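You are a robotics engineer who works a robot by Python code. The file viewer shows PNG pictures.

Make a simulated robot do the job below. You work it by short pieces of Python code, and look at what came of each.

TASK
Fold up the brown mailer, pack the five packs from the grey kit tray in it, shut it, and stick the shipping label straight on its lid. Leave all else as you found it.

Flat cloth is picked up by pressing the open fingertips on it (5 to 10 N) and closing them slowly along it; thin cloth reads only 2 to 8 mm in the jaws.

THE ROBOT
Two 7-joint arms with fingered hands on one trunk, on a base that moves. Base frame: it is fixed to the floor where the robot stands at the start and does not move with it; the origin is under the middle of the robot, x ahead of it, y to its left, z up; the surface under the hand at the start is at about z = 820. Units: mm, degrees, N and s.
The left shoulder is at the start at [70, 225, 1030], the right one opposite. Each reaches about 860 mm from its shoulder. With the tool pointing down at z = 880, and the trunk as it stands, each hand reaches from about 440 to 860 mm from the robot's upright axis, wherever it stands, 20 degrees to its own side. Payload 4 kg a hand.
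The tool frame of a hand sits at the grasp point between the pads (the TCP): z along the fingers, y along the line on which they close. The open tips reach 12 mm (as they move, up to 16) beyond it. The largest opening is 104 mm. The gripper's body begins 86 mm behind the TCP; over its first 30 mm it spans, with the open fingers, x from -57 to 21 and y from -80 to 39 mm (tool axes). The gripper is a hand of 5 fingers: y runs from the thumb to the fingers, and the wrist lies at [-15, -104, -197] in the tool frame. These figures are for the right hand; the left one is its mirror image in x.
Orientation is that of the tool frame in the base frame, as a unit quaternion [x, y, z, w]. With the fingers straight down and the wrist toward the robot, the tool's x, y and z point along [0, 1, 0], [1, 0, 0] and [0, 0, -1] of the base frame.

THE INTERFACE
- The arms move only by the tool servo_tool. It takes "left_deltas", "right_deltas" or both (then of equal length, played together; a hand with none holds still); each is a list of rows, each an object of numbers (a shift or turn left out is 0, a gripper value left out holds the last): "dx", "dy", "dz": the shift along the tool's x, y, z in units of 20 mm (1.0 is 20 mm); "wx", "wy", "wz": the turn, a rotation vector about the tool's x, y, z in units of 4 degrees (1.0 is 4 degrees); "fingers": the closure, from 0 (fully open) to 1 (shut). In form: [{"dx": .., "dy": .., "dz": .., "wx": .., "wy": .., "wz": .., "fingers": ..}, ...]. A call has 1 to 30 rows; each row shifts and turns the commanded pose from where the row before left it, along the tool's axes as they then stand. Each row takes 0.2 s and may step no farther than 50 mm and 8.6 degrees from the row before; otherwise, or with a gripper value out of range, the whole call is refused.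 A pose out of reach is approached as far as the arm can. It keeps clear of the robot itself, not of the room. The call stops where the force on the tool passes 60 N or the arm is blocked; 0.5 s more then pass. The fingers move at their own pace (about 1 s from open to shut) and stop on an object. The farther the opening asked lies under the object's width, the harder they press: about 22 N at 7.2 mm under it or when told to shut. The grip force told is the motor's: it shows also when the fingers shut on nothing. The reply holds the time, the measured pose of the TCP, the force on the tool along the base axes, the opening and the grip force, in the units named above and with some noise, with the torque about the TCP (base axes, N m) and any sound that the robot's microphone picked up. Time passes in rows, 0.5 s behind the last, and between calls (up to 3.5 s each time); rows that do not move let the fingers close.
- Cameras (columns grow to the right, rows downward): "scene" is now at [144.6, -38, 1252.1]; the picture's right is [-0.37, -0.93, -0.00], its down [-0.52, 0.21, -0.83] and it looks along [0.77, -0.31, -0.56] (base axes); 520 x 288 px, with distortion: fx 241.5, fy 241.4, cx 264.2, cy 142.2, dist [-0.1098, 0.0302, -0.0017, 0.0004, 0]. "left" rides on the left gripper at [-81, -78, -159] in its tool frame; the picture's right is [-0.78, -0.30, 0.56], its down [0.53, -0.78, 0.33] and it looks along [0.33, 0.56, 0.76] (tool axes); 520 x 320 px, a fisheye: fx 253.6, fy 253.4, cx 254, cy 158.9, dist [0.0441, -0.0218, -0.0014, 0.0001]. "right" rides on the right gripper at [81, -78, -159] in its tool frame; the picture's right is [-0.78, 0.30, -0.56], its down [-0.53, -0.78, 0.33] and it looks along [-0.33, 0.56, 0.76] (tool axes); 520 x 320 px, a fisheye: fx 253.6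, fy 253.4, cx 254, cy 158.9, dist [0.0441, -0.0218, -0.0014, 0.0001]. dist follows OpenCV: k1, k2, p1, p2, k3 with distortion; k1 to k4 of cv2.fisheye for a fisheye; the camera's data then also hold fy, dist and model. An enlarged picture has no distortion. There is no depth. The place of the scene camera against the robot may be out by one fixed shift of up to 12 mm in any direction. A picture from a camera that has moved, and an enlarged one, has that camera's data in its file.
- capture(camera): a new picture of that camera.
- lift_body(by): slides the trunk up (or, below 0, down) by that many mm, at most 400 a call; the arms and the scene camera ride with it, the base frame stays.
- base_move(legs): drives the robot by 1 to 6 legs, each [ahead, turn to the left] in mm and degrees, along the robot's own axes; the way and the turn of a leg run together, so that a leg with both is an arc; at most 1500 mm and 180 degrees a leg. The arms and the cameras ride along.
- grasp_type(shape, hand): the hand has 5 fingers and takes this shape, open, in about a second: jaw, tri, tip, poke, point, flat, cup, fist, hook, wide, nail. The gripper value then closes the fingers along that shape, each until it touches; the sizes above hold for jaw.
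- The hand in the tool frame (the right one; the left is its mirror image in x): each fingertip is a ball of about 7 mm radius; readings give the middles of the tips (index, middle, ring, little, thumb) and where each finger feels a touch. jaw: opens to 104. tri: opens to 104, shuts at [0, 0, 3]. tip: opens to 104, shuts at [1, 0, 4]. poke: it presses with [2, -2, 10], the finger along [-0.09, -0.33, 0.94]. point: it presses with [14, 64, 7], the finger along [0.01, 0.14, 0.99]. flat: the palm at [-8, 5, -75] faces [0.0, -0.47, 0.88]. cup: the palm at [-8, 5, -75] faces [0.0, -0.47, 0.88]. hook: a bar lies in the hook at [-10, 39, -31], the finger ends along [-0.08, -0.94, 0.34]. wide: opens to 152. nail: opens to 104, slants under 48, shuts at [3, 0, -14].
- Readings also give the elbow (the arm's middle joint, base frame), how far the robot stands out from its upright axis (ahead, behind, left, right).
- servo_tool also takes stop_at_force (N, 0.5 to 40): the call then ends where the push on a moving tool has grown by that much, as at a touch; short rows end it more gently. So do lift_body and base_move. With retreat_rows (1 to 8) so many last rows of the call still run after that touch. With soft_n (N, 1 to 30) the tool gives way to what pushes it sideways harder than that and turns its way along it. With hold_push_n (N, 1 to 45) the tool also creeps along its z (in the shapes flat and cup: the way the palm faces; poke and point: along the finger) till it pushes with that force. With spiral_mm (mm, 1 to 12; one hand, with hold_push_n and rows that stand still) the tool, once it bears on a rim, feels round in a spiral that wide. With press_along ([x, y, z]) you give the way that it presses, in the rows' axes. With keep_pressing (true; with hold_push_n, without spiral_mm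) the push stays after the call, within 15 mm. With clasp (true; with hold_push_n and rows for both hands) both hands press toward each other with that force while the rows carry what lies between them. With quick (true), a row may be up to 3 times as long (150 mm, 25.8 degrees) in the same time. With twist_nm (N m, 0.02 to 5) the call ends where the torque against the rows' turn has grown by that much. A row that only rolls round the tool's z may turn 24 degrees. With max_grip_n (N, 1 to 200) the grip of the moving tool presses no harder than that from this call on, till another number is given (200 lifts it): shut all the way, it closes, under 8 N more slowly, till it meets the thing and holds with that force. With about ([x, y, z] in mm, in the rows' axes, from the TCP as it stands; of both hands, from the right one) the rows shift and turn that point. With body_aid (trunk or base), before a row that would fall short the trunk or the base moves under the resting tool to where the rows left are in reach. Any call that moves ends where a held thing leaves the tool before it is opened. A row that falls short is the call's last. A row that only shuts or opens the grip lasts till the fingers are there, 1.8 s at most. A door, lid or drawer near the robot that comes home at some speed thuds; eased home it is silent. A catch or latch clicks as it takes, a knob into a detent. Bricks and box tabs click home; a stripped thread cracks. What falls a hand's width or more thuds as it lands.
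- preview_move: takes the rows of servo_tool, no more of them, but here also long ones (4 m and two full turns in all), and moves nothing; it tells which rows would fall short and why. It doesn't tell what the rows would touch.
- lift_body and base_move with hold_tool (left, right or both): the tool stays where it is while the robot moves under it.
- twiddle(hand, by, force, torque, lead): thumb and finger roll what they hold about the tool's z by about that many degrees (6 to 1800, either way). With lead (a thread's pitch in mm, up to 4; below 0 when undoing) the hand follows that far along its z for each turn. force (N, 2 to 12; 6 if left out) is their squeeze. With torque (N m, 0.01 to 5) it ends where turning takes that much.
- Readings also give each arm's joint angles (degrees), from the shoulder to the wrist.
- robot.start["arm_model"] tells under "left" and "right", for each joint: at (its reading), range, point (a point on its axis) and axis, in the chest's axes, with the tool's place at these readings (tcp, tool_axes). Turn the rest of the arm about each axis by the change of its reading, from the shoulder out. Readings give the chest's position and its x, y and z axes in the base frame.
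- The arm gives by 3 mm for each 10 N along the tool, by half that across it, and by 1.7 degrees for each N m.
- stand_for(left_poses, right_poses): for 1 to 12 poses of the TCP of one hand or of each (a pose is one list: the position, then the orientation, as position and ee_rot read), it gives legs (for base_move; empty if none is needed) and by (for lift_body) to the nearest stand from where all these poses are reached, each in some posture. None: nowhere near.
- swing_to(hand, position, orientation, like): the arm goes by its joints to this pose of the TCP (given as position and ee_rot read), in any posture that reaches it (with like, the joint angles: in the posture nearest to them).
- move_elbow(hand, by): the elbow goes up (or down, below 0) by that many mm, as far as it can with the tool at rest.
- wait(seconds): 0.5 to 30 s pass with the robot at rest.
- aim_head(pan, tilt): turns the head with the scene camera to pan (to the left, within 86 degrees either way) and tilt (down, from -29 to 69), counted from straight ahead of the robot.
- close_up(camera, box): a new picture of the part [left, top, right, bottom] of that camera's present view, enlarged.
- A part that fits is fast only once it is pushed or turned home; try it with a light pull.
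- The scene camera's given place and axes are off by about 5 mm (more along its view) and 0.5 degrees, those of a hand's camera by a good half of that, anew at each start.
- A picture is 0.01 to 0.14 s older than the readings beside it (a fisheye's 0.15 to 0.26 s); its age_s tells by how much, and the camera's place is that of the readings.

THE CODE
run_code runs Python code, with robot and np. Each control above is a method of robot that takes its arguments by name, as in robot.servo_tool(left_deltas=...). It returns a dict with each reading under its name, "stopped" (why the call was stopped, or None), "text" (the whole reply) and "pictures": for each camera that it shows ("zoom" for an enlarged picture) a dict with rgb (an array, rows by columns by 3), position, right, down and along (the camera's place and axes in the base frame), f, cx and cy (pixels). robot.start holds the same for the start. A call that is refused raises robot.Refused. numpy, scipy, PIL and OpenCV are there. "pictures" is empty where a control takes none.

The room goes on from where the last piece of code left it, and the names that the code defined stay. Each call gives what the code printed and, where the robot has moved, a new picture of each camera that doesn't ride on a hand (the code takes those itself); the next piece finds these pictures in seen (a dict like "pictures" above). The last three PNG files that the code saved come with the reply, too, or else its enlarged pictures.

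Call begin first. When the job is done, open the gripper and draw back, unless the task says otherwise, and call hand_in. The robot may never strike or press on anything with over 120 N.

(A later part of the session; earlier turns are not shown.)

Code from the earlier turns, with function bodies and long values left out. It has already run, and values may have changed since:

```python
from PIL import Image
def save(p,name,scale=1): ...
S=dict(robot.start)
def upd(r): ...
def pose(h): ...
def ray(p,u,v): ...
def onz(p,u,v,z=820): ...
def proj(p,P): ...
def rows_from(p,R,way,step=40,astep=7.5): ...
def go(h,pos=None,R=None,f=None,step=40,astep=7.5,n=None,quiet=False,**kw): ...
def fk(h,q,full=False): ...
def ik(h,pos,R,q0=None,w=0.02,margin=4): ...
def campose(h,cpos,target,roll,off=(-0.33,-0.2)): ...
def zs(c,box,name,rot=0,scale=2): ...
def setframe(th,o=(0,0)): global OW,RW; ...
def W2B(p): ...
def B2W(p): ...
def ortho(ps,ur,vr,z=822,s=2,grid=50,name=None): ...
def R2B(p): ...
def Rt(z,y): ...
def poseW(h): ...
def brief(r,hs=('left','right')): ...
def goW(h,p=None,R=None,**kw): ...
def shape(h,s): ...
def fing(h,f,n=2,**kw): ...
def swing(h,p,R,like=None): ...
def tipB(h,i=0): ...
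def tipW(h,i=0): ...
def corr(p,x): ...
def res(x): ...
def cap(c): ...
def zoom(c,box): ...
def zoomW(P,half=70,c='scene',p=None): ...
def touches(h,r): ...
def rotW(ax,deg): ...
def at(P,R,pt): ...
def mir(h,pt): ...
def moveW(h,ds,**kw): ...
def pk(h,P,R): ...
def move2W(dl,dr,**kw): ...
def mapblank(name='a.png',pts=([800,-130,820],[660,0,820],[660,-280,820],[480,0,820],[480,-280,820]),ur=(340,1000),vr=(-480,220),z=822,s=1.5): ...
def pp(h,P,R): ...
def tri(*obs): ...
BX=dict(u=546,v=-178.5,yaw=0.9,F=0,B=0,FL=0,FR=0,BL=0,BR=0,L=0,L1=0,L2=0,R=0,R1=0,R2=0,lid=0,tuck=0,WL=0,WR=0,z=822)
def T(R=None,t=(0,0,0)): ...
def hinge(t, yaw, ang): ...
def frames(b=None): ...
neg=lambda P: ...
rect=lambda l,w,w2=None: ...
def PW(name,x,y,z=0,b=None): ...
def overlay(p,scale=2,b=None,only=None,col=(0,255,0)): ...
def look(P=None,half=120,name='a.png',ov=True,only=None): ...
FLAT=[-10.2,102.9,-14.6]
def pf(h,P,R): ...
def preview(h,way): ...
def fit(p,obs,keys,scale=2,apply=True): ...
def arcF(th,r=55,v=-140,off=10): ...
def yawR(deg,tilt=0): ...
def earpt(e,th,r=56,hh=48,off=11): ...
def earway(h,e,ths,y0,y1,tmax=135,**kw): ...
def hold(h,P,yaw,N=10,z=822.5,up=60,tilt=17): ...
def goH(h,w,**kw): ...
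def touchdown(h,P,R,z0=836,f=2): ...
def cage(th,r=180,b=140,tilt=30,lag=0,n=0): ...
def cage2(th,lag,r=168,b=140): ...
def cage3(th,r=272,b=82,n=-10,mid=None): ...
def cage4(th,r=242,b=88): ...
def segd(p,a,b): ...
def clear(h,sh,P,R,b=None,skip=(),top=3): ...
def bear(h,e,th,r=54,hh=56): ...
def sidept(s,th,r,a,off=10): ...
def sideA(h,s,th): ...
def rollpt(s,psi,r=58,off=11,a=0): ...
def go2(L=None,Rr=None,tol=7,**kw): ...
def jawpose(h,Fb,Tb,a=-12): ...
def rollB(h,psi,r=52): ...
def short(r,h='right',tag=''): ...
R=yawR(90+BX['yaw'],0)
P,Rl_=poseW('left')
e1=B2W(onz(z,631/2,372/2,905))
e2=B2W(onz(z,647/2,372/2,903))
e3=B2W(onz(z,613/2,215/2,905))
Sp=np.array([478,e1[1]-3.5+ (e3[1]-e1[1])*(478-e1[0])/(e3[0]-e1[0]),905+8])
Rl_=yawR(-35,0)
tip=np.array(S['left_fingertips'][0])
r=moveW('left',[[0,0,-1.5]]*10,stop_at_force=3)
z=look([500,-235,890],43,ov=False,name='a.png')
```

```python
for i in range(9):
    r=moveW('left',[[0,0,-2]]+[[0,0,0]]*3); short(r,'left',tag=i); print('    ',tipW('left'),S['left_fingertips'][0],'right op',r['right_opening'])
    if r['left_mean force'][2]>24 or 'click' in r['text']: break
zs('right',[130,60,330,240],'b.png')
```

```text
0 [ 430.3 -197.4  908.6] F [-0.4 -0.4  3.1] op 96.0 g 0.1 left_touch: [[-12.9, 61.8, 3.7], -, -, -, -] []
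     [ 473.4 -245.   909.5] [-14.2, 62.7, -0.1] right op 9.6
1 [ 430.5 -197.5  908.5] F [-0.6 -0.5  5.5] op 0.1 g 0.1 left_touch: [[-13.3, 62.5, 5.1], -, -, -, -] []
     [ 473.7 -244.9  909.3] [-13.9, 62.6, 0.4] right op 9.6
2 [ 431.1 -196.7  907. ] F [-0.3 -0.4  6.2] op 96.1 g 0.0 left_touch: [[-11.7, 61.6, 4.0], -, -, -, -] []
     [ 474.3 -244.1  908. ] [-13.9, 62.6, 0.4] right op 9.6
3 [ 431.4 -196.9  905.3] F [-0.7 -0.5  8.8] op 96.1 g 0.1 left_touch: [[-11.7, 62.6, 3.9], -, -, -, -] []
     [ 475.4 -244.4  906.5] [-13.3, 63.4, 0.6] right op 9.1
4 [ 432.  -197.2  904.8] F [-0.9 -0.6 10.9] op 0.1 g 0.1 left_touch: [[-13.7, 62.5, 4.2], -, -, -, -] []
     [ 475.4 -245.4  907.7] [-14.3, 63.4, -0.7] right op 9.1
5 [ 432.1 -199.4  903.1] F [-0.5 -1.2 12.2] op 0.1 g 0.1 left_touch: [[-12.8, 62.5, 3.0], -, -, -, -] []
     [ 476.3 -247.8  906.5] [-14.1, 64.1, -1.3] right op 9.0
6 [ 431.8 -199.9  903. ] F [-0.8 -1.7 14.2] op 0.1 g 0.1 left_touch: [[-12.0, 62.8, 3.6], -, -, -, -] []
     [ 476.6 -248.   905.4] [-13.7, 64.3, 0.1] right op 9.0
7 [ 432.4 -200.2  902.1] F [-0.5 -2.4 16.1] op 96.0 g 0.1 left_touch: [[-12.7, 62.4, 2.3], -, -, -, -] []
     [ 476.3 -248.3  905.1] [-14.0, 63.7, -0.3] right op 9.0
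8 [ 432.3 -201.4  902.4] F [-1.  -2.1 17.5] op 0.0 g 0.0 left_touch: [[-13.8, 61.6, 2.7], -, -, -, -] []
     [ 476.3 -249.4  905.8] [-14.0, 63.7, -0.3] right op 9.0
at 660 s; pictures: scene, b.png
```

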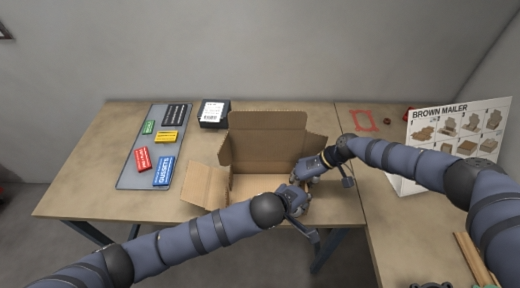

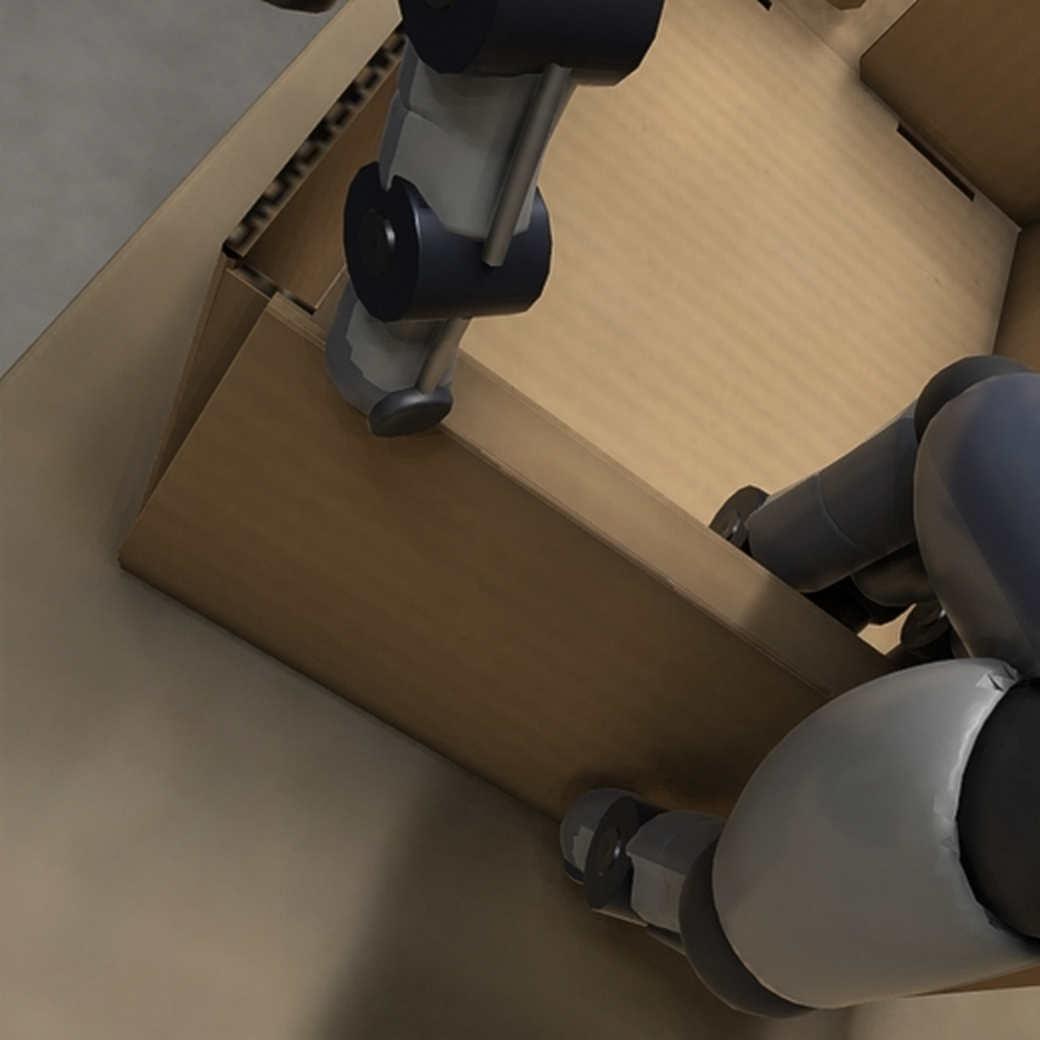

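```python
r=moveW('left',[[0,0,8]]*4)
Rl_=yawR(-3,-5); tip=np.array([-14,63,0.3]); Sp=np.array([477,-241.8,912])
goH('left',[(at(Sp+[-10,0,25],Rl_,tip),Rl_),(at(Sp+[0,0,6],Rl_,tip),Rl_)],step=12)
e=Sp+[0,0,6]-tipW('left'); r=moveW('left',[[e[0],e[1],0],[0,0,0],[0,0,0]]); print(tipW('left'))
r=moveW('left',[[0,0,-1.5]]*10,stop_at_force=3); short(r,'left'); print(tipW('left'))
for i in range(11):
    dv=np.clip((-241.8-tipW('left')[1])*0.5,-1,1)
    r=moveW('left',[[0,dv,-2.2]]+[[0,0,0]]*3); short(r,'left',tag=i); print('    ',tipW('left'),'right op',r['right_opening'])
    if r['left_mean force'][2]>26 or 'click' in r['text']: break
zr=zs('right',[130,60,330,240],'b.png')
```

```text
t=663.4 stop=
  left W=[ 415.  -223.5  923.2] F=[ 0.1  0.  -1. ] T=[0.02, 0.02, 0.02] open=95.8 g=0.1
  | right_touch: [[8.2, 7.2, 4.0], [-11.1, 6.2, 1.4], [-27.2, 6.3, 0.0], [-42.4, 4.6, -11.9], [0.8, -2.6, 3.0]]
[ 477.5 -243.6  918.9]
 [ 414.5 -225.2  914.3] F [0.4 0.1 1.1] op 0.1 g 0.0 left_touch: [[-11.2, 64.3, 7.0], -, -, -, -] ["stopped in row 9 (left hand): the force on the tool changed by as much as was asked; the commanded pose now lies on the row's line, as far along as the tool got"]
[ 477.  -242.8  907.8]
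0 [ 416.4 -225.   914.2] F [-0.8 -0.7  2.9] op 0.1 g 0.1 left_touch: [[-11.1, 67.5, 4.3], -, -, -, -] []
     [ 478.  -243.7  909.6] right op 8.2
1 [ 416.  -224.5  913.9] F [-1.5 -1.4  6.1] op 0.1 g 0.1 left_touch: [[-10.7, 68.2, 5.4], -, -, -, -] []
     [ 479.1 -242.7  909. ] right op 8.8
2 [ 418.3 -225.5  914.3] F [-1.5 -1.2  8.4] op 96.0 g 0.1 left_touch: [[-9.4, 68.8, 4.6], -, -, -, -] []
     [ 479.9 -243.1  909.7] right op 8.8
3 [ 415.8 -225.2  912.9] F [-3.  -1.2 11.7] op 96.0 g 0.0 left_touch: [[-11.8, 68.3, 5.3], -, -, -, -] []
     [ 477.4 -242.9  908.8] right op 8.8
4 [ 416.5 -224.1  913.1] F [-3.6 -1.2 13.5] op 0.1 g 0.0 left_touch: [[-10.5, 68.1, 5.2], -, -, -, -] []
     [ 478.1 -241.7  909.5] right op 7.7
5 [ 415.1 -225.5  908.9] F [-5.5 -0.7 17.2] op 96.0 g 0.0 left_touch: [[-10.8, 68.2, 5.6], -, -, -, -] []
     [ 476.9 -243.9  907.4] right op 7.2
6 [ 416.8 -223.1  909.1] F [-4.5 -0.6 17.9] op 0.0 g 0.0 left_touch: [[-10.6, 69.2, 4.6], -, -, -, -] []
     [ 478.1 -240.8  907. ] right op 8.0
7 [ 416.4 -224.2  910.2] F [-5.1 -0.4 20.5] op 0.0 g 0.2 left_touch: [[-11.6, 69.4, 5.0], -, -, -, -] ['heard: click, click']
     [ 477.8 -241.9  908.7] right op 8.0
at 675 s; pictures: scene, b.png
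```

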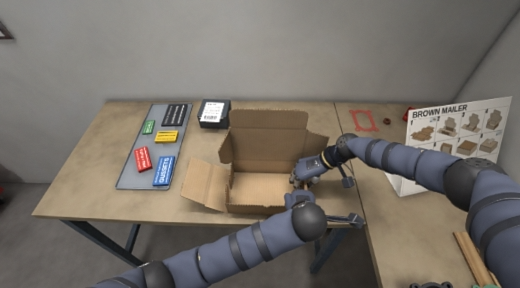

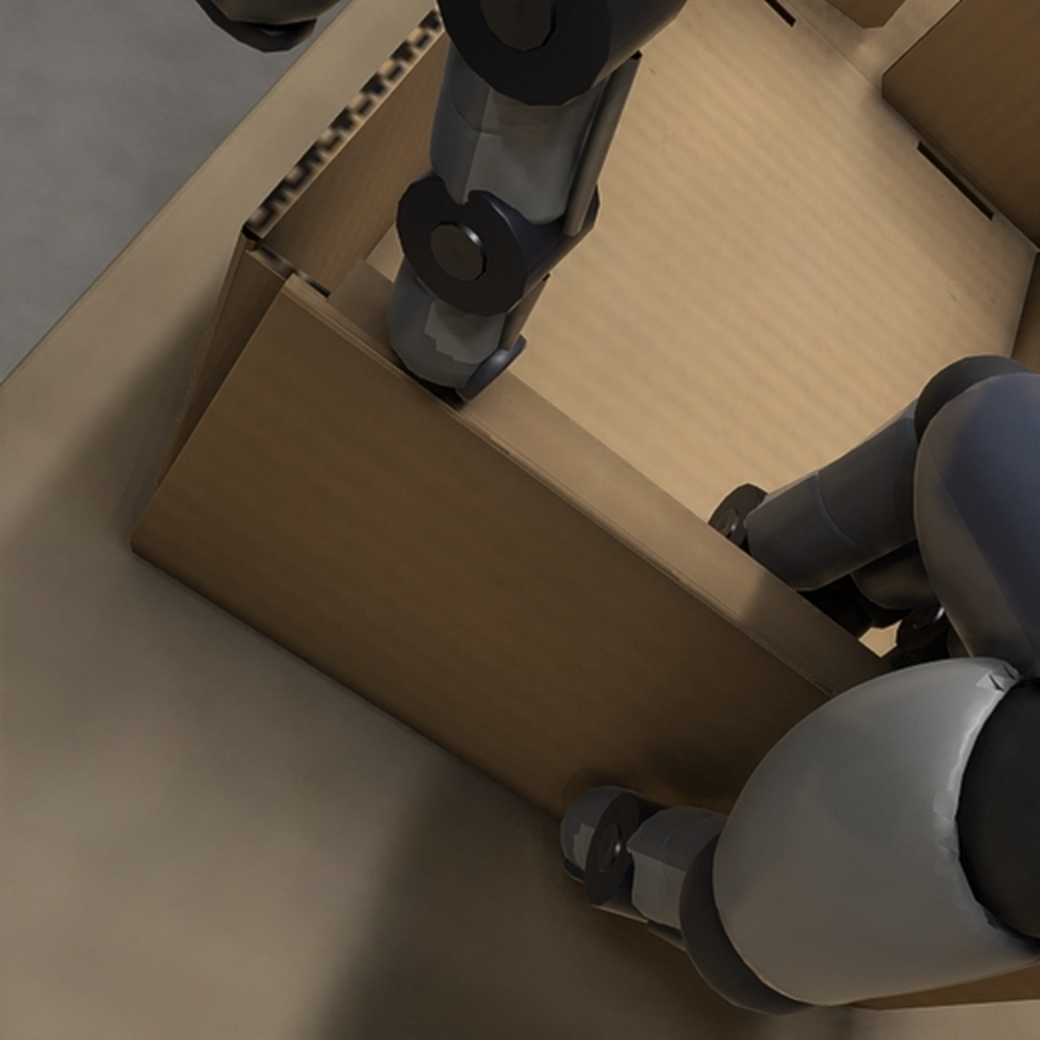

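```python
r=moveW('left',[[0,0,5]]*4+[[-5,5,20]]*2); short(r,'left')
r=fing('right',0.7,n=5); short(r)
P,R=poseW('right'); r=goH('right',[(P+[-3,0,85],R)],step=15,quiet=True); short(r)
goH('right',[([500,-340,980],yawR(75))],quiet=True)
goH('left',[([400,30,1000],yawR(-30))],quiet=True)
BX.update(R=90,R1=90,R2=90,FR=90,BR=90,F=85,B=88)
z=look([540,-125,890],100)
```

```text
[ 408. -213.  957.] F [0.5 0.4 0.5] op 95.9 g 0.1 None []
 [ 549.2 -245.5  844.3] F [-0.1 -0.2  0.1] op 31.3 g 0.1 None []
 [ 545.4 -246.1  929.6] F [0.3 0.6 0.4] op 31.3 g 0.0 None []
at 685 s; pictures: scene, a.png
```

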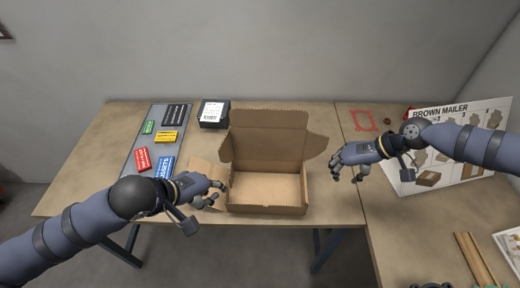

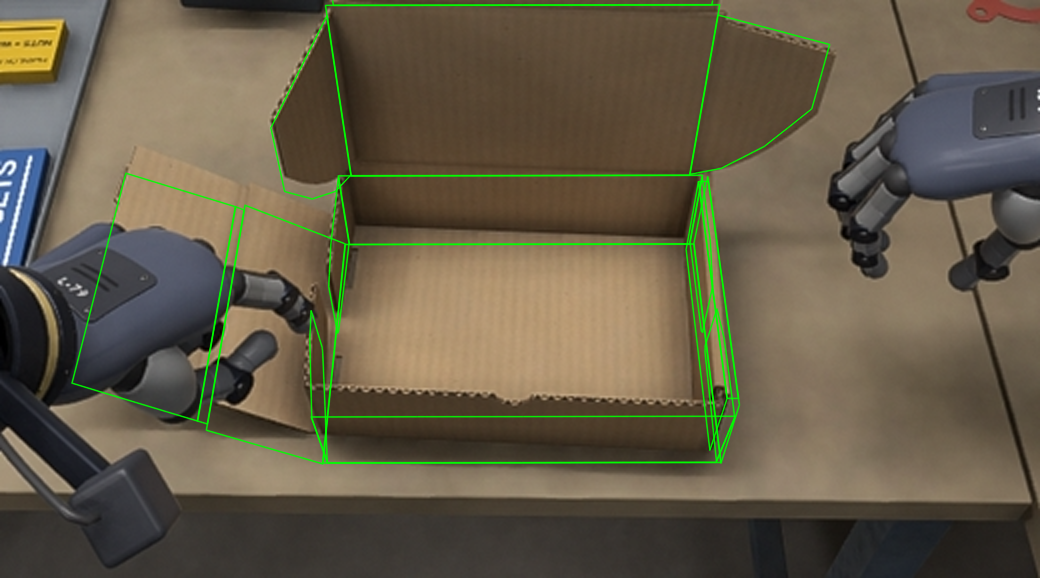

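```python
fit(z,[('base',80.5,120.5,355,224),('F',78,-120.5,306,386),('F',78,120.5,726,403),('F',0,120.5,707,449),('lid',0,112,357,161),('lid',155,112,331,5),('L2',76,-74,136,147),('WR',69,122,835,55),('WL',69,-122,271,124),('FL',75,60,314,285),('L',0,81,321,433)],['u','v','yaw','F','B','lid','L','WL','WR','FL'])
shape('right','poke')
Q=PW('base',-15,-25,0); Rr_=yawR(65,17)
print([clear('right','poke',pk('right',[Q[0],Q[1],830+dz],Rr_),Rr_,skip=('base',),top=2) for dz in (0,40)])
def wingL(w,lidd=0):
    R=yawR(BX['yaw']+np.interp(w,[0,66],[-15,5]),0)
    return (pp('left',PW('WL',55,-104,10.5,dict(BX,WL=w,lid=BX['lid']+lidd)),R),R)
for w in (85,66,40,20,0,-25): print(w,wingL(w)[0],clear('left','point',*wingL(w),b=dict(BX,WL=min(w,66))))
```

```text
{'u': 548.2, 'v': -124.4, 'yaw': -1.6, 'F': 84.8, 'B': 92.5, 'lid': -0.3, 'L': 35.3, 'WL': 65.3, 'WR': -1.2, 'FL': 83.4} res [ 0.6 -1.6  1.3  0.8 -0.3 -0.3  0.9  0.3 -0.2  0.  -0.8 -1.4 -0.8 -0.6  1.4 -0.3 -0.4  1.  -0.1 -1.5 -1.7  1.8]
[[(10.4, 'cuff', 'R1'), (11.5, 'cuff', 'R')], [(27.4, 'thmcp', 'R2'), (28.4, 'thmcp', 'R1')]]
85 [ 505.9   -8.  1002. ] [(20.5, 'dip1', 'WL'), (27.1, 'pip1', 'WL'), (27.4, 'pip2', 'WL')]
66 [ 507.6   10.4 1002.1] [(3.2, 'dip1', 'WL'), (14.7, 'pip1', 'WL'), (21.9, 'th', 'WL')]
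40 [ 521.4   41.2 1002.5] [(5.0, 'dip1', 'WL'), (16.9, 'pip1', 'WL'), (26.4, 'th', 'WL')]
20 [ 538.8   59.8 1003. ] [(6.1, 'dip1', 'WL'), (18.2, 'pip1', 'WL'), (28.8, 'th', 'WL')]
0 [ 560.1   72.2 1003.7] [(7.0, 'dip1', 'WL'), (19.1, 'pip1', 'WL'), (29.9, 'th', 'WL')]
-25 [ 584.3   70.8 1004.7] [(7.8, 'dip1', 'WL'), (19.1, 'pip1', 'WL'), (28.0, 'th', 'WL')]
at 686 s; pictures: scene
```

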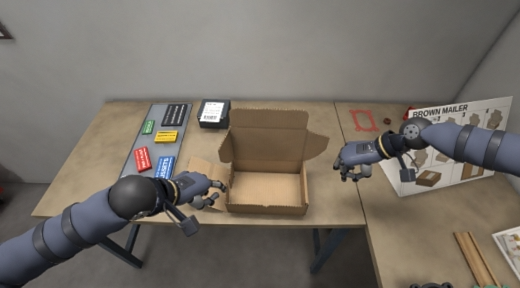

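```python
goH('right',[(pk('right',[Q[0],Q[1],950],yawR(65,10)),yawR(65,10))],quiet=True)
hold('right',Q,65,N=14,up=50,tilt=10)
w0=wingL(88)
goH('left',[(w0[0]+[-70,-5,45],w0[1]),(w0[0]+[0,0,45],w0[1]),w0],step=20,quiet=True)
goH('left',[wingL(w,-np.interp(w,[0,60],[6,0])) for w in (70,55,40,25,10,0,-12,-24)],step=7); r=upd(robot.wait(seconds=0.5)); short(r,'left')
z1=look([570,-60,950],100,ov=False,name='a.png')
goH('left',[wingL(w,0) for w in (-10,10,30)]+[(wingL(30)[0]+[-40,30,0],wingL(30)[1])],step=12)
z=look([570,-60,950],100,ov=True,name='b.png',only=['base','lid'])
```

```text
t=691.2 stop=
  right W=[ 538.1 -147.   832.2] F=[-1.2 -0.7 15.4] T=[0.09, 0.03, 0.04] open=0.0 g=0.1
  | right_touch: [[5.2, 1.7, 10.4], -, -, -, -]
t=700.0 stop=
  left W=[ 594.2   70.2 1001.3] F=[-1.6  0.8  1.2] T=[0.01, 0.03, -0.02] open=0.2 g=0.0
  | left_touch: [[-9.5, 71.1, 4.9], -, -, -, -]
  | right_touch: [[4.7, 2.6, 10.7], -, -, -, -]
 [ 594.4   70.  1001.6] F [-0.6  0.1  0.2] op 96.1 g 0.0 left_touch: [[-9.6, 69.7, 4.9], -, -, -, -] []
t=703.6 stop=
  left W=[ 490.3   80.7 1003.9] F=[ 0.8  1.1 -0.4] T=[-0.05, 0.02, 0.02] open=96.1 g=0.0
  | right_touch: [[5.3, 3.5, 10.6], -, -, -, -]
at 704 s; pictures: scene, a.png, b.png
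```

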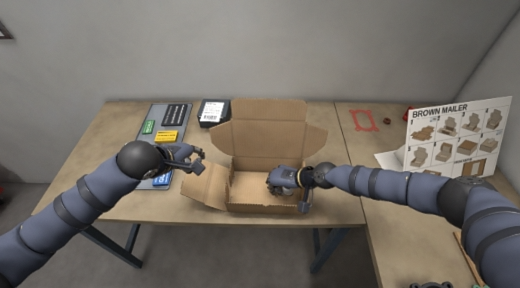

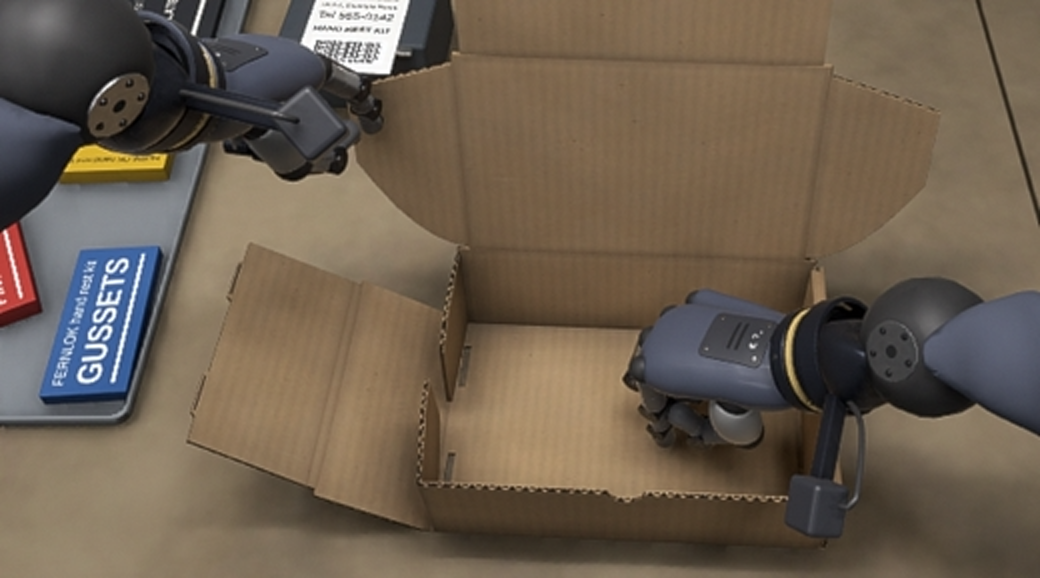

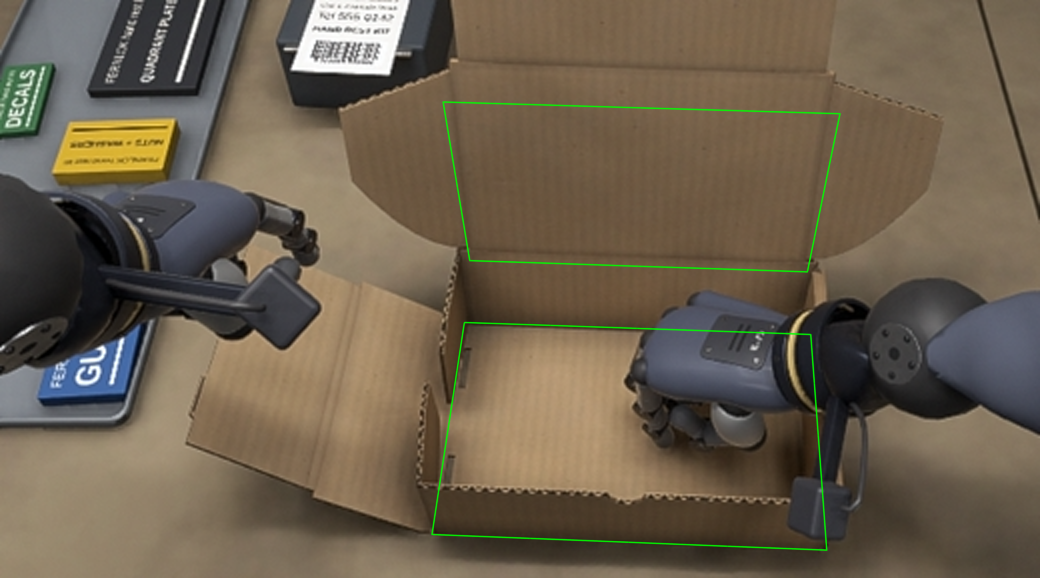

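```python
BX.update(WL=0,B=84)
fit(z,[('base',80.5,120.5,466,323),('F',78,-120.5,417,484),('F',0,120.5,827,548),('lid',0,112,471,248),('lid',155,112,449,61),('lid',155,-112,835,74),('L2',76,74,186,443),('WR',69,122,944,118),('WL',69,-122,340,110),('FL',75,60,428,383),('L',0,81,426,530),('BL',75,-60,441,347)],['u','v','yaw','F','B','lid','L','WL','WR','FL','BL'])
R=yawR(-95,0)
def behind(B,lid=None):
    return (pp('left',PW('lid',124,128,-10.5,dict(BX,B=B,lid=BX['lid'] if lid is None else lid)),R),R)
w0=behind(BX['B']-6)
print(w0[0],clear('left','point',*w0))
goH('left',[([520,130,1050],yawR(-50)),(w0[0]+[0,25,45],R),w0],step=25,quiet=True)
goH('left',[behind(b_) for b_ in (88,94,99)],step=6); 
goH('left',[behind(84),(behind(84)[0]+[0,40,50],R)],step=10,quiet=True)
goH('left',[([520,170,1030],yawR(-80))],quiet=True)
z=look([570,-60,950],100,ov=True,name='a.png',only=['base','lid'])
```

```text
{'u': 548.8, 'v': -124.0, 'yaw': -1.7, 'F': 85.0, 'B': 83.7, 'lid': 0.6, 'L': 36.3, 'WL': 6.2, 'WR': -1.6, 'FL': 84.5, 'BL': 88.3} res [ 1.6 -1.8  1.6  0.6 -6.5  0.8  0.1 -2.4  1.2  1.  -0.8 -0.7 -0.3 -0.2 -1.3  0.4 -0.1 -0.  -0.1 -1.5  4.7  3.6 -0.1  1.3]
[ 704.6   60.5 1017.8] [(22.6, 'dip1', 'WL'), (23.4, 'th', 'WL'), (27.9, 'dip1', 'lid')]
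t=707.0 stop=
  left W=[ 677.8   95.2 1058.4] F=[0.3 0.3 0.1] T=[-0.0, -0.02, -0.01] open=96.1 g=0.1
  right W=[ 540.6 -145.8  832.4] F=[ 2.3  3.2 14.9] T=[0.07, 0.08, 0.01] open=0.0 g=0.0
  | left hand out of reach, approached as far as the arm can: row 13 (row 13: the arm is stretched; short by 5.0 mm and 1.0 degrees)
  | right_touch: [[6.2, -1.4, 9.7], -, -, -, -]
Traceback (most recent call last):
  File "code100", line 9, in <module>
    goH('left',[([520,130,1050],yawR(-50)),(w0[0]+[0,25,45],R),w0],step=25,quiet=True)
    ~~~^^^^^^^^^^^^^^^^^^^^^^^^^^^^^^^^^^^^^^^^^^^^^^^^^^^^^^^^^^^^^^^^^^^^^^^^^^^^^^^
  File "code38", line 9, in goH
    def goH(h,w,**kw): return go2(w,None,**kw) if h=='left' else go2(None,w,**kw)
                              ~~~^^^^^^^^^^^^^
  File "code80", line 10, in go2
    brief(r); raise RuntimeError('%s move fell short by %.1f mm'%(h,e))
              ^^^^^^^^^^^^^^^^^^^^^^^^^^^^^^^^^^^^^^^^^^^^^^^^^^^^^^^^^
RuntimeError: left move fell short by 59.7 mm
at 707 s; pictures: scene
```

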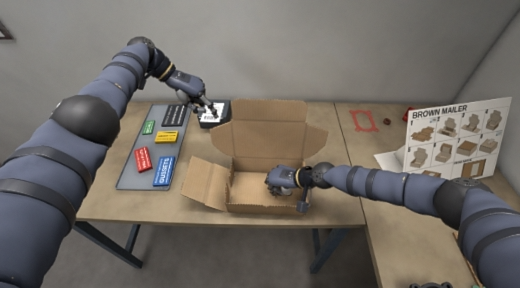

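```python
r=upd(robot.base_move(legs=[[80,0]],hold_tool='both')); brief(r); print(B2W([*S['robot x, y, heading'][:2],0]),S['robot x, y, heading'])
goH('left',[(w0[0]+[0,25,40],R),w0],step=20,quiet=True)
goH('left',[behind(b_) for b_ in (88,94,99)],step=6); 
goH('left',[behind(84),(behind(84)[0]+[0,40,50],R)],step=10,quiet=True)
goH('left',[([560,190,1040],yawR(-85))],quiet=True)
upd(robot.aim_head(pan=0,tilt=52))
z=look([570,-80,920],110,ov=True,name='a.png',only=['base','lid'])
```

```text
t=711.7 stop=
  left W=[ 677.8   92.2 1059.1] F=[0.  0.3 0.6] T=[-0.03, 0.04, 0.01] open=96.1 g=0.0
  right W=[ 537.3 -149.7  833. ] F=[-1.6 -4.3 14.5] T=[0.04, 0.08, 0.07] open=0.0 g=0.1
  | right_touch: [[5.2, 2.0, 9.5], -, -, -, -]
[  76.9 -124.7    0. ] [34.6, -142.4, -17.3]
t=717.0 stop=
  left W=[ 630.4   63.9 1022.1] F=[-0.2 -0.2 -0.2] T=[0.01, -0.01, 0.04] open=0.0 g=0.1
  | left_touch: [[-19.6, 68.9, 3.7], -, -, -, -]
  | right_touch: [[7.5, -10.5, 4.0], -, -, -, -]
at 723 s; pictures: scene, a.png
```

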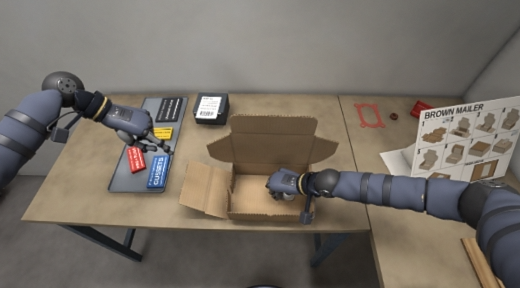

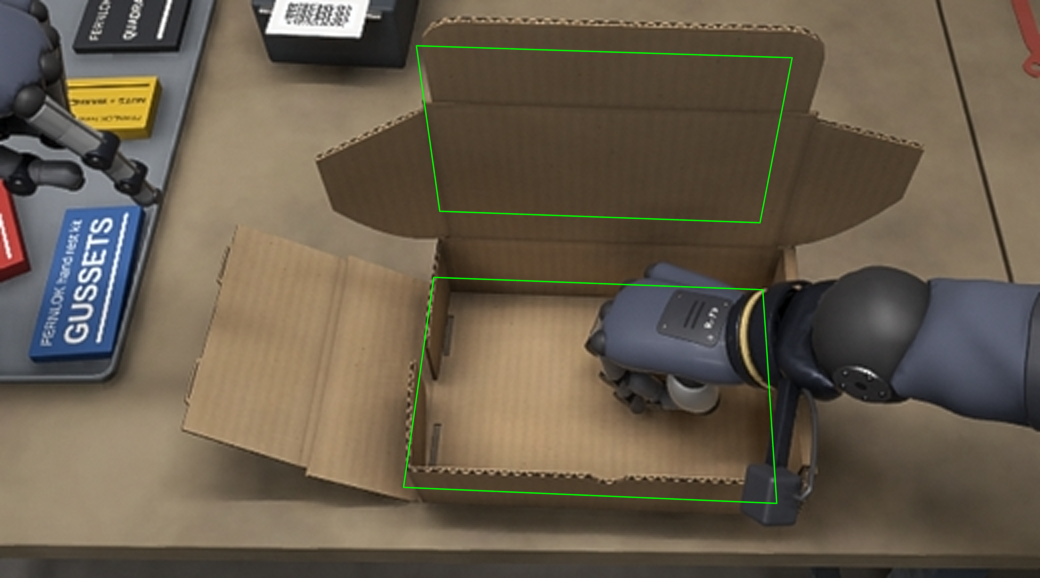

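```python
BX.update(B=91)
fit(z,[('base',80.5,120.5,449,292),('F',78,-120.5,408,467),('F',0,-120.5,421,502),('lid',0,112,452,238),('lid',0,-112,780,247),('lid',155,112,424,103),('lid',155,-112,816,115),('L2',76,74,182,430),('L2',76,-74,236,227),('WR',69,122,924,149),('WL',69,-122,316,160),('FL',75,60,411,363),('BL',75,-60,427,343)],['u','v','yaw','F','B','lid','L','WL','WR','FL','BL'])
Image.fromarray(overlay(z)).save('a.png'); Image.fromarray(overlay(cap('right'))).save('b.png')
```

```text
{'u': 537.8, 'v': -135.1, 'yaw': -1.5, 'F': 86.5, 'B': 90.6, 'lid': 2.9, 'L': 36.0, 'WL': 16.9, 'WR': -1.2, 'FL': 82.8, 'BL': 88.9} res [ 1.3 -1.6 -1.1  0.2  1.9  2.4 -0.2 -2.5 -2.4 -0.6  0.5 -0.1  1.4 -0.1 -2.   1.9  0.9 -2.4  0.5 -0.1 -0.4  0.1 -0.1 -1.3 -0.1  2.3]
at 723 s; pictures: a.png, b.png
```

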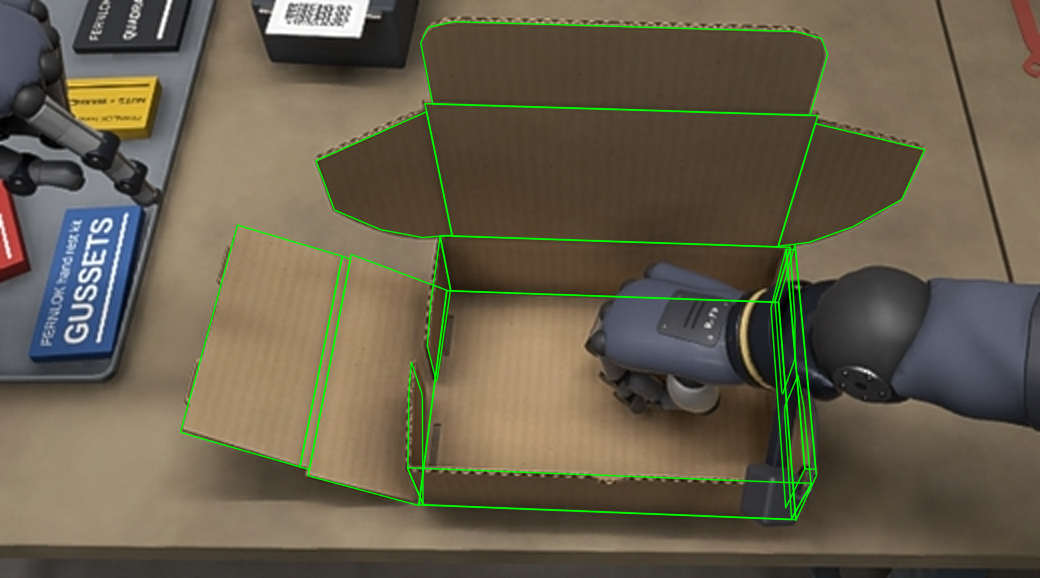

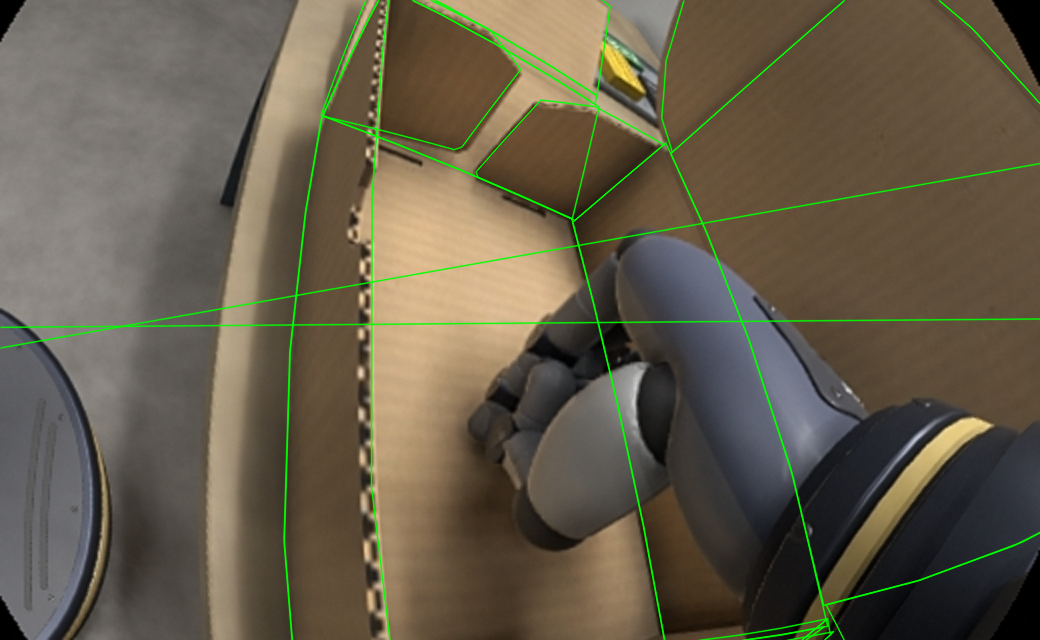

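```python
def wingL(w,B=90,lid=0):
    R=yawR(BX['yaw']-25,0)
    return (pp('left',PW('WL',55,-104,10.5,dict(BX,WL=w,lid=lid,B=B)),R),R)
w0=wingL(45,B=91,lid=3)
goH('left',[(w0[0]+[-25,25,20],w0[1]),w0],step=20,quiet=True)
goH('left',[wingL(20),wingL(0,86),wingL(-15,84,-2),wingL(-30,83,-4)],step=7); 
goH('left',[wingL(-10,85),wingL(15,88),(wingL(15,88)[0]+[-30,40,20],w0[1])],step=12,quiet=True)
R=yawR(-92,0)
def behind(B): return (pp('left',PW('lid',190,90,-10.5,dict(BX,B=B,lid=0)),R),R)
w0=behind(77)
goH('left',[([590,130,1100],R),(w0[0]+[0,50,0],R),w0],step=25,quiet=True)
goH('left',[behind(b_) for b_ in (84,89,93)],step=6)
goH('left',[behind(84),(behind(84)[0]+[0,50,0],R),([560,190,1040],yawR(-85))],step=15,quiet=True)
z=look([570,-80,920],110,ov=True,name='a.png',only=['base','lid'])
```

```text
t=730.0 stop=
  left W=[617.7  69.2 998.8] F=[-1.1  0.4 -0.1] T=[-0.01, 0.02, -0.04] open=0.0 g=0.1
  | left_touch: [[-9.5, 69.5, 5.7], -, -, -, -]
  | right_touch: [[7.1, -8.5, 4.8], -, -, -, -]
t=739.9 stop=
  left W=[ 634.4   12.9 1091. ] F=[0.3 0.3 0.3] T=[-0.0, 0.01, 0.04] open=0.0 g=0.0
  | right_touch: [[6.6, -9.2, 5.5], -, -, -, -]
at 744 s; pictures: scene, a.png
```

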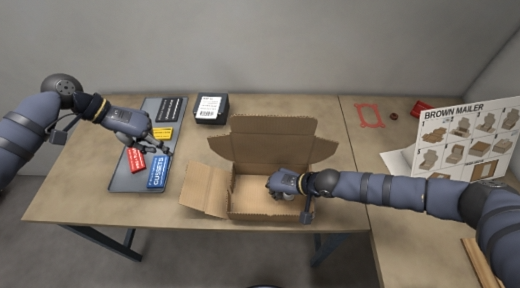

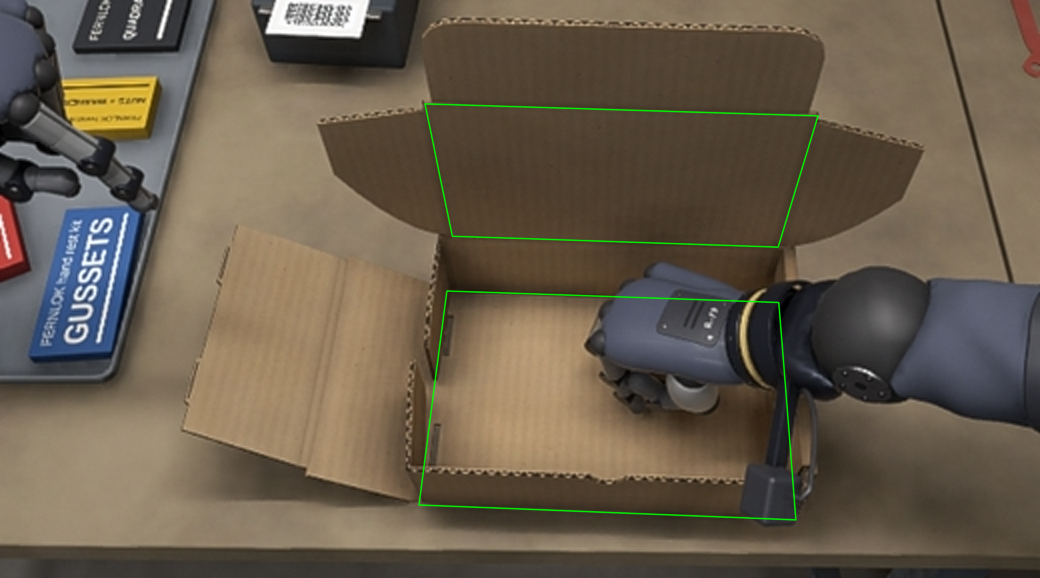

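```python
fit(z,[('WL',69,-122,319,125)],['WL'])
P,R=poseW('right'); goH('right',[(P+[0,0,25],R)],quiet=True,step=12)
Q=PW('base',-8,-48,0); Rr_=yawR(45,8)
print(clear('right','poke',pk('right',[Q[0],Q[1],830],Rr_),Rr_,skip=('base',)))
hold('right',Q,45,N=13,up=22,tilt=8)
shape('left','flat')
def sideL(th,r=None,off=None):
    R=yawR(-88+BX['yaw'],np.interp(th,[36,60],[6,0]))
    r=r or np.interp(th,[36,55,75,89],[128,105,68,62]); off=off or np.interp(th,[30,45,60],[22,16,12])
    return (pf('left',sidept('L',th,r,-3,off),R),R)
for th in (30,36,45,55,65,75,85,89):
    w=sideL(th); print(th,w[0]+w[1].apply(mir('left',FLAT)),clear('left','flat',*w,b=dict(BX,L=max(th,36))))
```

```text
{'WL': -4.6} res [-0.5 -0.2]
t=745.3 stop=
  left W=[ 561.6  189.8 1040.4] F=[-0.9  0.   0.6] T=[-0.03, 0.02, -0.01] open=0.0 g=0.1
  right W=[ 538.5 -149.8  845.2] F=[ 0.5 -0.8 -0.6] T=[0.02, -0.03, -0.03] open=0.0 g=0.1
Traceback (most recent call last):
  File "code104", line 3, in <module>
    P,R=poseW('right'); goH('right',[(P+[0,0,25],R)],quiet=True,step=12)
                        ~~~^^^^^^^^^^^^^^^^^^^^^^^^^^^^^^^^^^^^^^^^^^^^^
  File "code38", line 9, in goH
    def goH(h,w,**kw): return go2(w,None,**kw) if h=='left' else go2(None,w,**kw)
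                                                                 ~~~^^^^^^^^^^^^^
  File "code80", line 10, in go2
    brief(r); raise RuntimeError('%s move fell short by %.1f mm'%(h,e))
              ^^^^^^^^^^^^^^^^^^^^^^^^^^^^^^^^^^^^^^^^^^^^^^^^^^^^^^^^^
RuntimeError: right move fell short by 9.0 mm
at 745 s; pictures: scene
```

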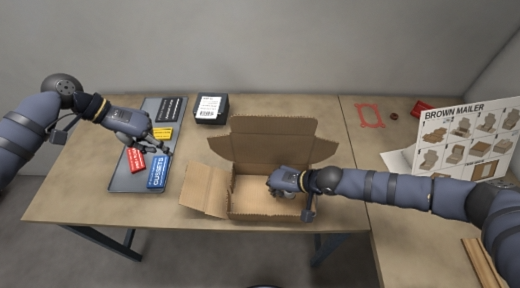

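```python
Q=PW('base',-8,-48,0); Rr_=yawR(45,8)
print(clear('right','poke',pk('right',[Q[0],Q[1],830],Rr_),Rr_,skip=('base',)))
hold('right',Q,45,N=13,up=22,tilt=8)
shape('left','flat')
def sideL(th,r=None,off=None):
    R=yawR(-88+BX['yaw'],np.interp(th,[36,60],[6,0]))
    r=r or np.interp(th,[36,55,75,89],[128,105,68,62]); off=off or np.interp(th,[30,45,60],[22,16,12])
    return (pf('left',sidept('L',th,r,-3,off),R),R)
for th in (30,36,45,55,65,75,85,89):
    w=sideL(th); print(th,w[0]+w[1].apply(mir('left',FLAT)),clear('left','flat',*w,b=dict(BX,L=max(th,36))))
```

```text
[(18.5, 'palm2', 'R1'), (18.6, 'palm2', 'R2'), (20.3, 'thmcp', 'R2')]
t=747.9 stop=
  right W=[ 529.4 -182.   832.6] F=[-1.  -0.8 10.6] T=[0.06, -0.0, 0.02] open=0.0 g=0.1
  | right_touch: [[5.2, 1.1, 10.5], -, -, -, -]
30 [541.2 110.2 866.9] [(19.4, 'mpip', 'L2'), (21.2, 'm', 'L2'), (24.3, 'ipip', 'L2')]
36 [541.  103.5 881.4] [(5.4, 'm', 'L2'), (8.3, 'mpip', 'L2'), (8.7, 'i', 'L2')]
45 [540.5  82.5 893.5] [(2.4, 'm', 'L2'), (3.9, 'mpip', 'L2'), (7.0, 'i', 'L2')]
55 [539.9  59.6 900.4] [(0.5, 'm', 'L2'), (6.3, 'i', 'L2'), (7.5, 'mpip', 'L2')]
65 [539.3  35.9 895.3] [(0.3, 'm', 'L2'), (0.5, 'm', 'L1'), (3.0, 'm', 'L')]
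75 [538.8  17.6 884.6] [(0.5, 'm', 'L'), (4.9, 'm', 'L1'), (9.4, 'i', 'L')]
85 [538.5   5.9 884.4] [(0.6, 'm', 'L'), (1.8, 'm', 'FL'), (8.1, 'm', 'L1')]
89 [538.4   1.5 883.8] [(-1.6, 'm', 'FL'), (0.6, 'm', 'L'), (5.8, 'm', 'BL')]
at 749 s; pictures: scene
```

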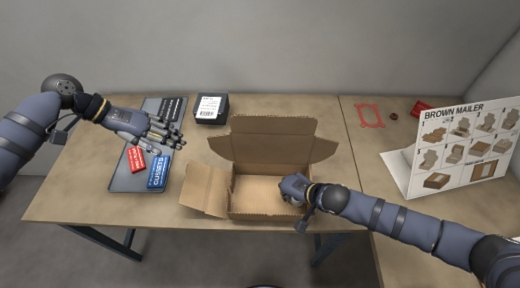

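```python
w0=sideL(30); R=w0[1]
goH('left',[(pf('left',[545,165,960],R),R),(pf('left',[541,160,872],R),R),w0],step=20)
for seg in ((36,45,55),(65,75),(82,88)):
    goH('left',[sideL(t) for t in seg],step=7,quiet=True); r=upd(robot.wait(seconds=0.5)); short(r,'left')
BX.update(L=88,L1=0,L2=0)
z=look([550,-60,900],80,only=['base','L','L2']); save(cap('right'),'b.png',2)
```

```text
t=752.3 stop=
  left W=[529.1 211.7 841.3] F=[0.5 0.3 0.6] T=[-0.01, 0.01, 0.0] open=96.0 g=0.0
  | right_touch: [[4.9, 3.2, 11.6], -, -, -, -]
 [529.2 161.4 883.7] F [ 0.3  0.4 -0.3] op 96.0 g 0.1 left_touch: [-, [10.3, 112.3, -23.3], -, -, -] []
 [529.7 119.  876.7] F [0.3 1.9 7.7] op 96.0 g 0.1 left_touch: [-, [8.6, 118.5, -26.4], -, -, -] []
 [530.4 104.8 875.2] F [ 0.   6.  20.3] op 96.0 g 0.1 left_touch: [-, [8.1, 118.0, -24.0], -, -, -] []
at 760 s; pictures: scene, a.png, b.png
```

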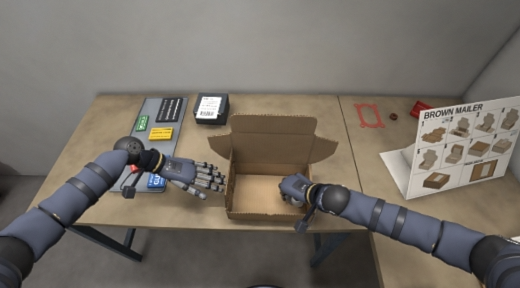

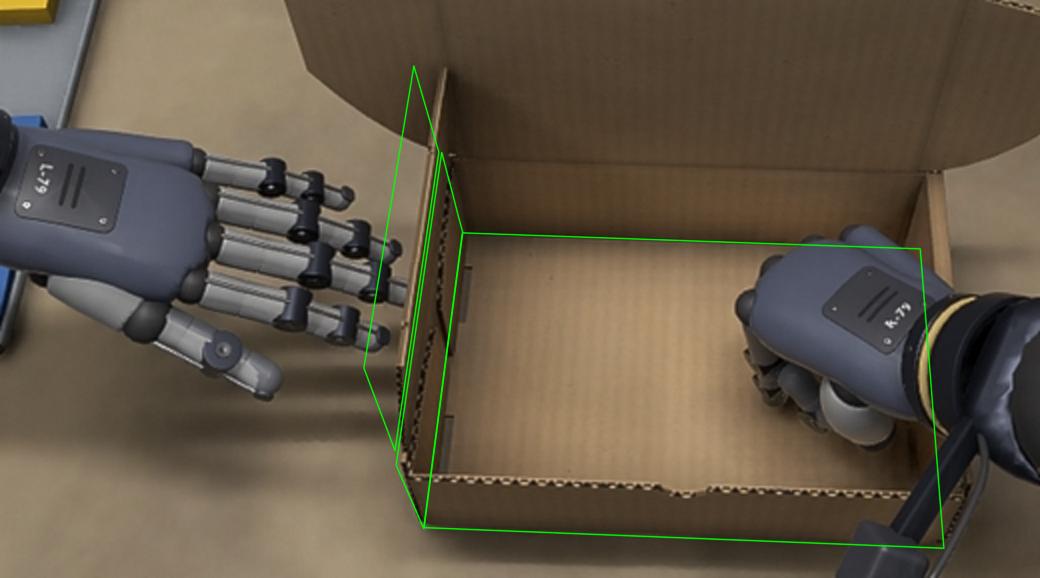

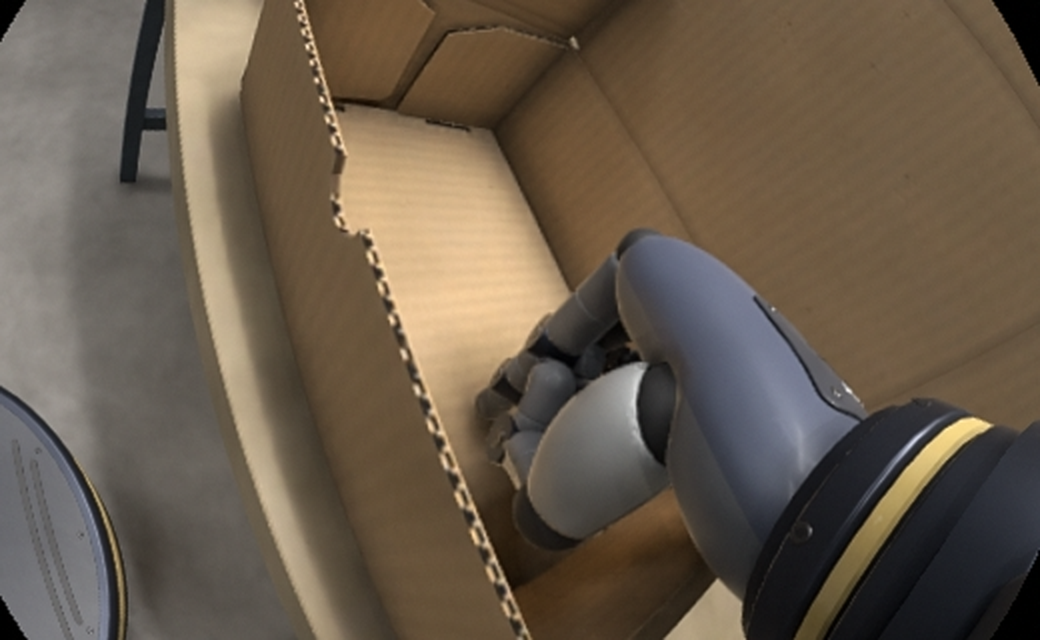

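```python
r=moveW('left',[[0,1,6],[0,2,6],[0,2,6],[0,0,0],[0,0,0]]); short(r,'left')
R=yawR(-88+BX['yaw'],0)
r=goH('left',[(pf('left',PW('base',-3,140,105),R),R),(pf('left',rollpt('L',-4,a=-3),R),R)],step=8,tol=12); short(r,'left')
for seg in ((5,15,25),(35,45,55),(65,75,82)):
    goH('left',[(pf('left',rollpt('L',t,a=-3),R),R) for t in seg],step=6,quiet=True); r=upd(robot.wait(seconds=0.5)); short(r,'left')
BX.update(L=90,L1=40,L2=40)
z=look([550,-60,900],80,only=['base','L','L2']); save(cap('right'),'b.png',2)
```

```text
[529.1 107.8 890.8] F [ 0.7  3.1 16.6] op 96.0 g 0.1 left_touch: [-, [7.8, 107.3, -10.9], -, -, -] []
t=763.0 stop=
  left W=[527.2 105.5 935. ] F=[0.4 1.2 0.5] T=[0.02, 0.02, -0.03] open=0.0 g=0.0
  | left_touch: [-, [7.0, 112.8, -18.6], -, -, -]
  | right_touch: [[3.6, 7.9, 11.1], -, -, -, -]
 [527.2 105.5 935. ] F [0.4 1.2 0.5] op 0.0 g 0.0 left_touch: [-, [7.0, 112.8, -18.6], -, -, -] []
 [525.5  70.7 941.6] F [-0.1  0.7  0.1] op 0.0 g 0.0 left_touch: [-, [6.6, 115.0, -21.0], -, -, -] []
 [525.7  47.4 929.1] F [0.4 1.  2. ] op 0.0 g 0.1 left_touch: [-, [8.4, 108.6, -13.0], -, -, -] []
 [524.4  33.1 906.6] F [0.3 1.8 1.9] op 0.0 g 0.0 left_touch: [-, [11.3, 110.0, -17.3], -, -, -] []
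at 770 s; pictures: scene, a.png, b.png
```

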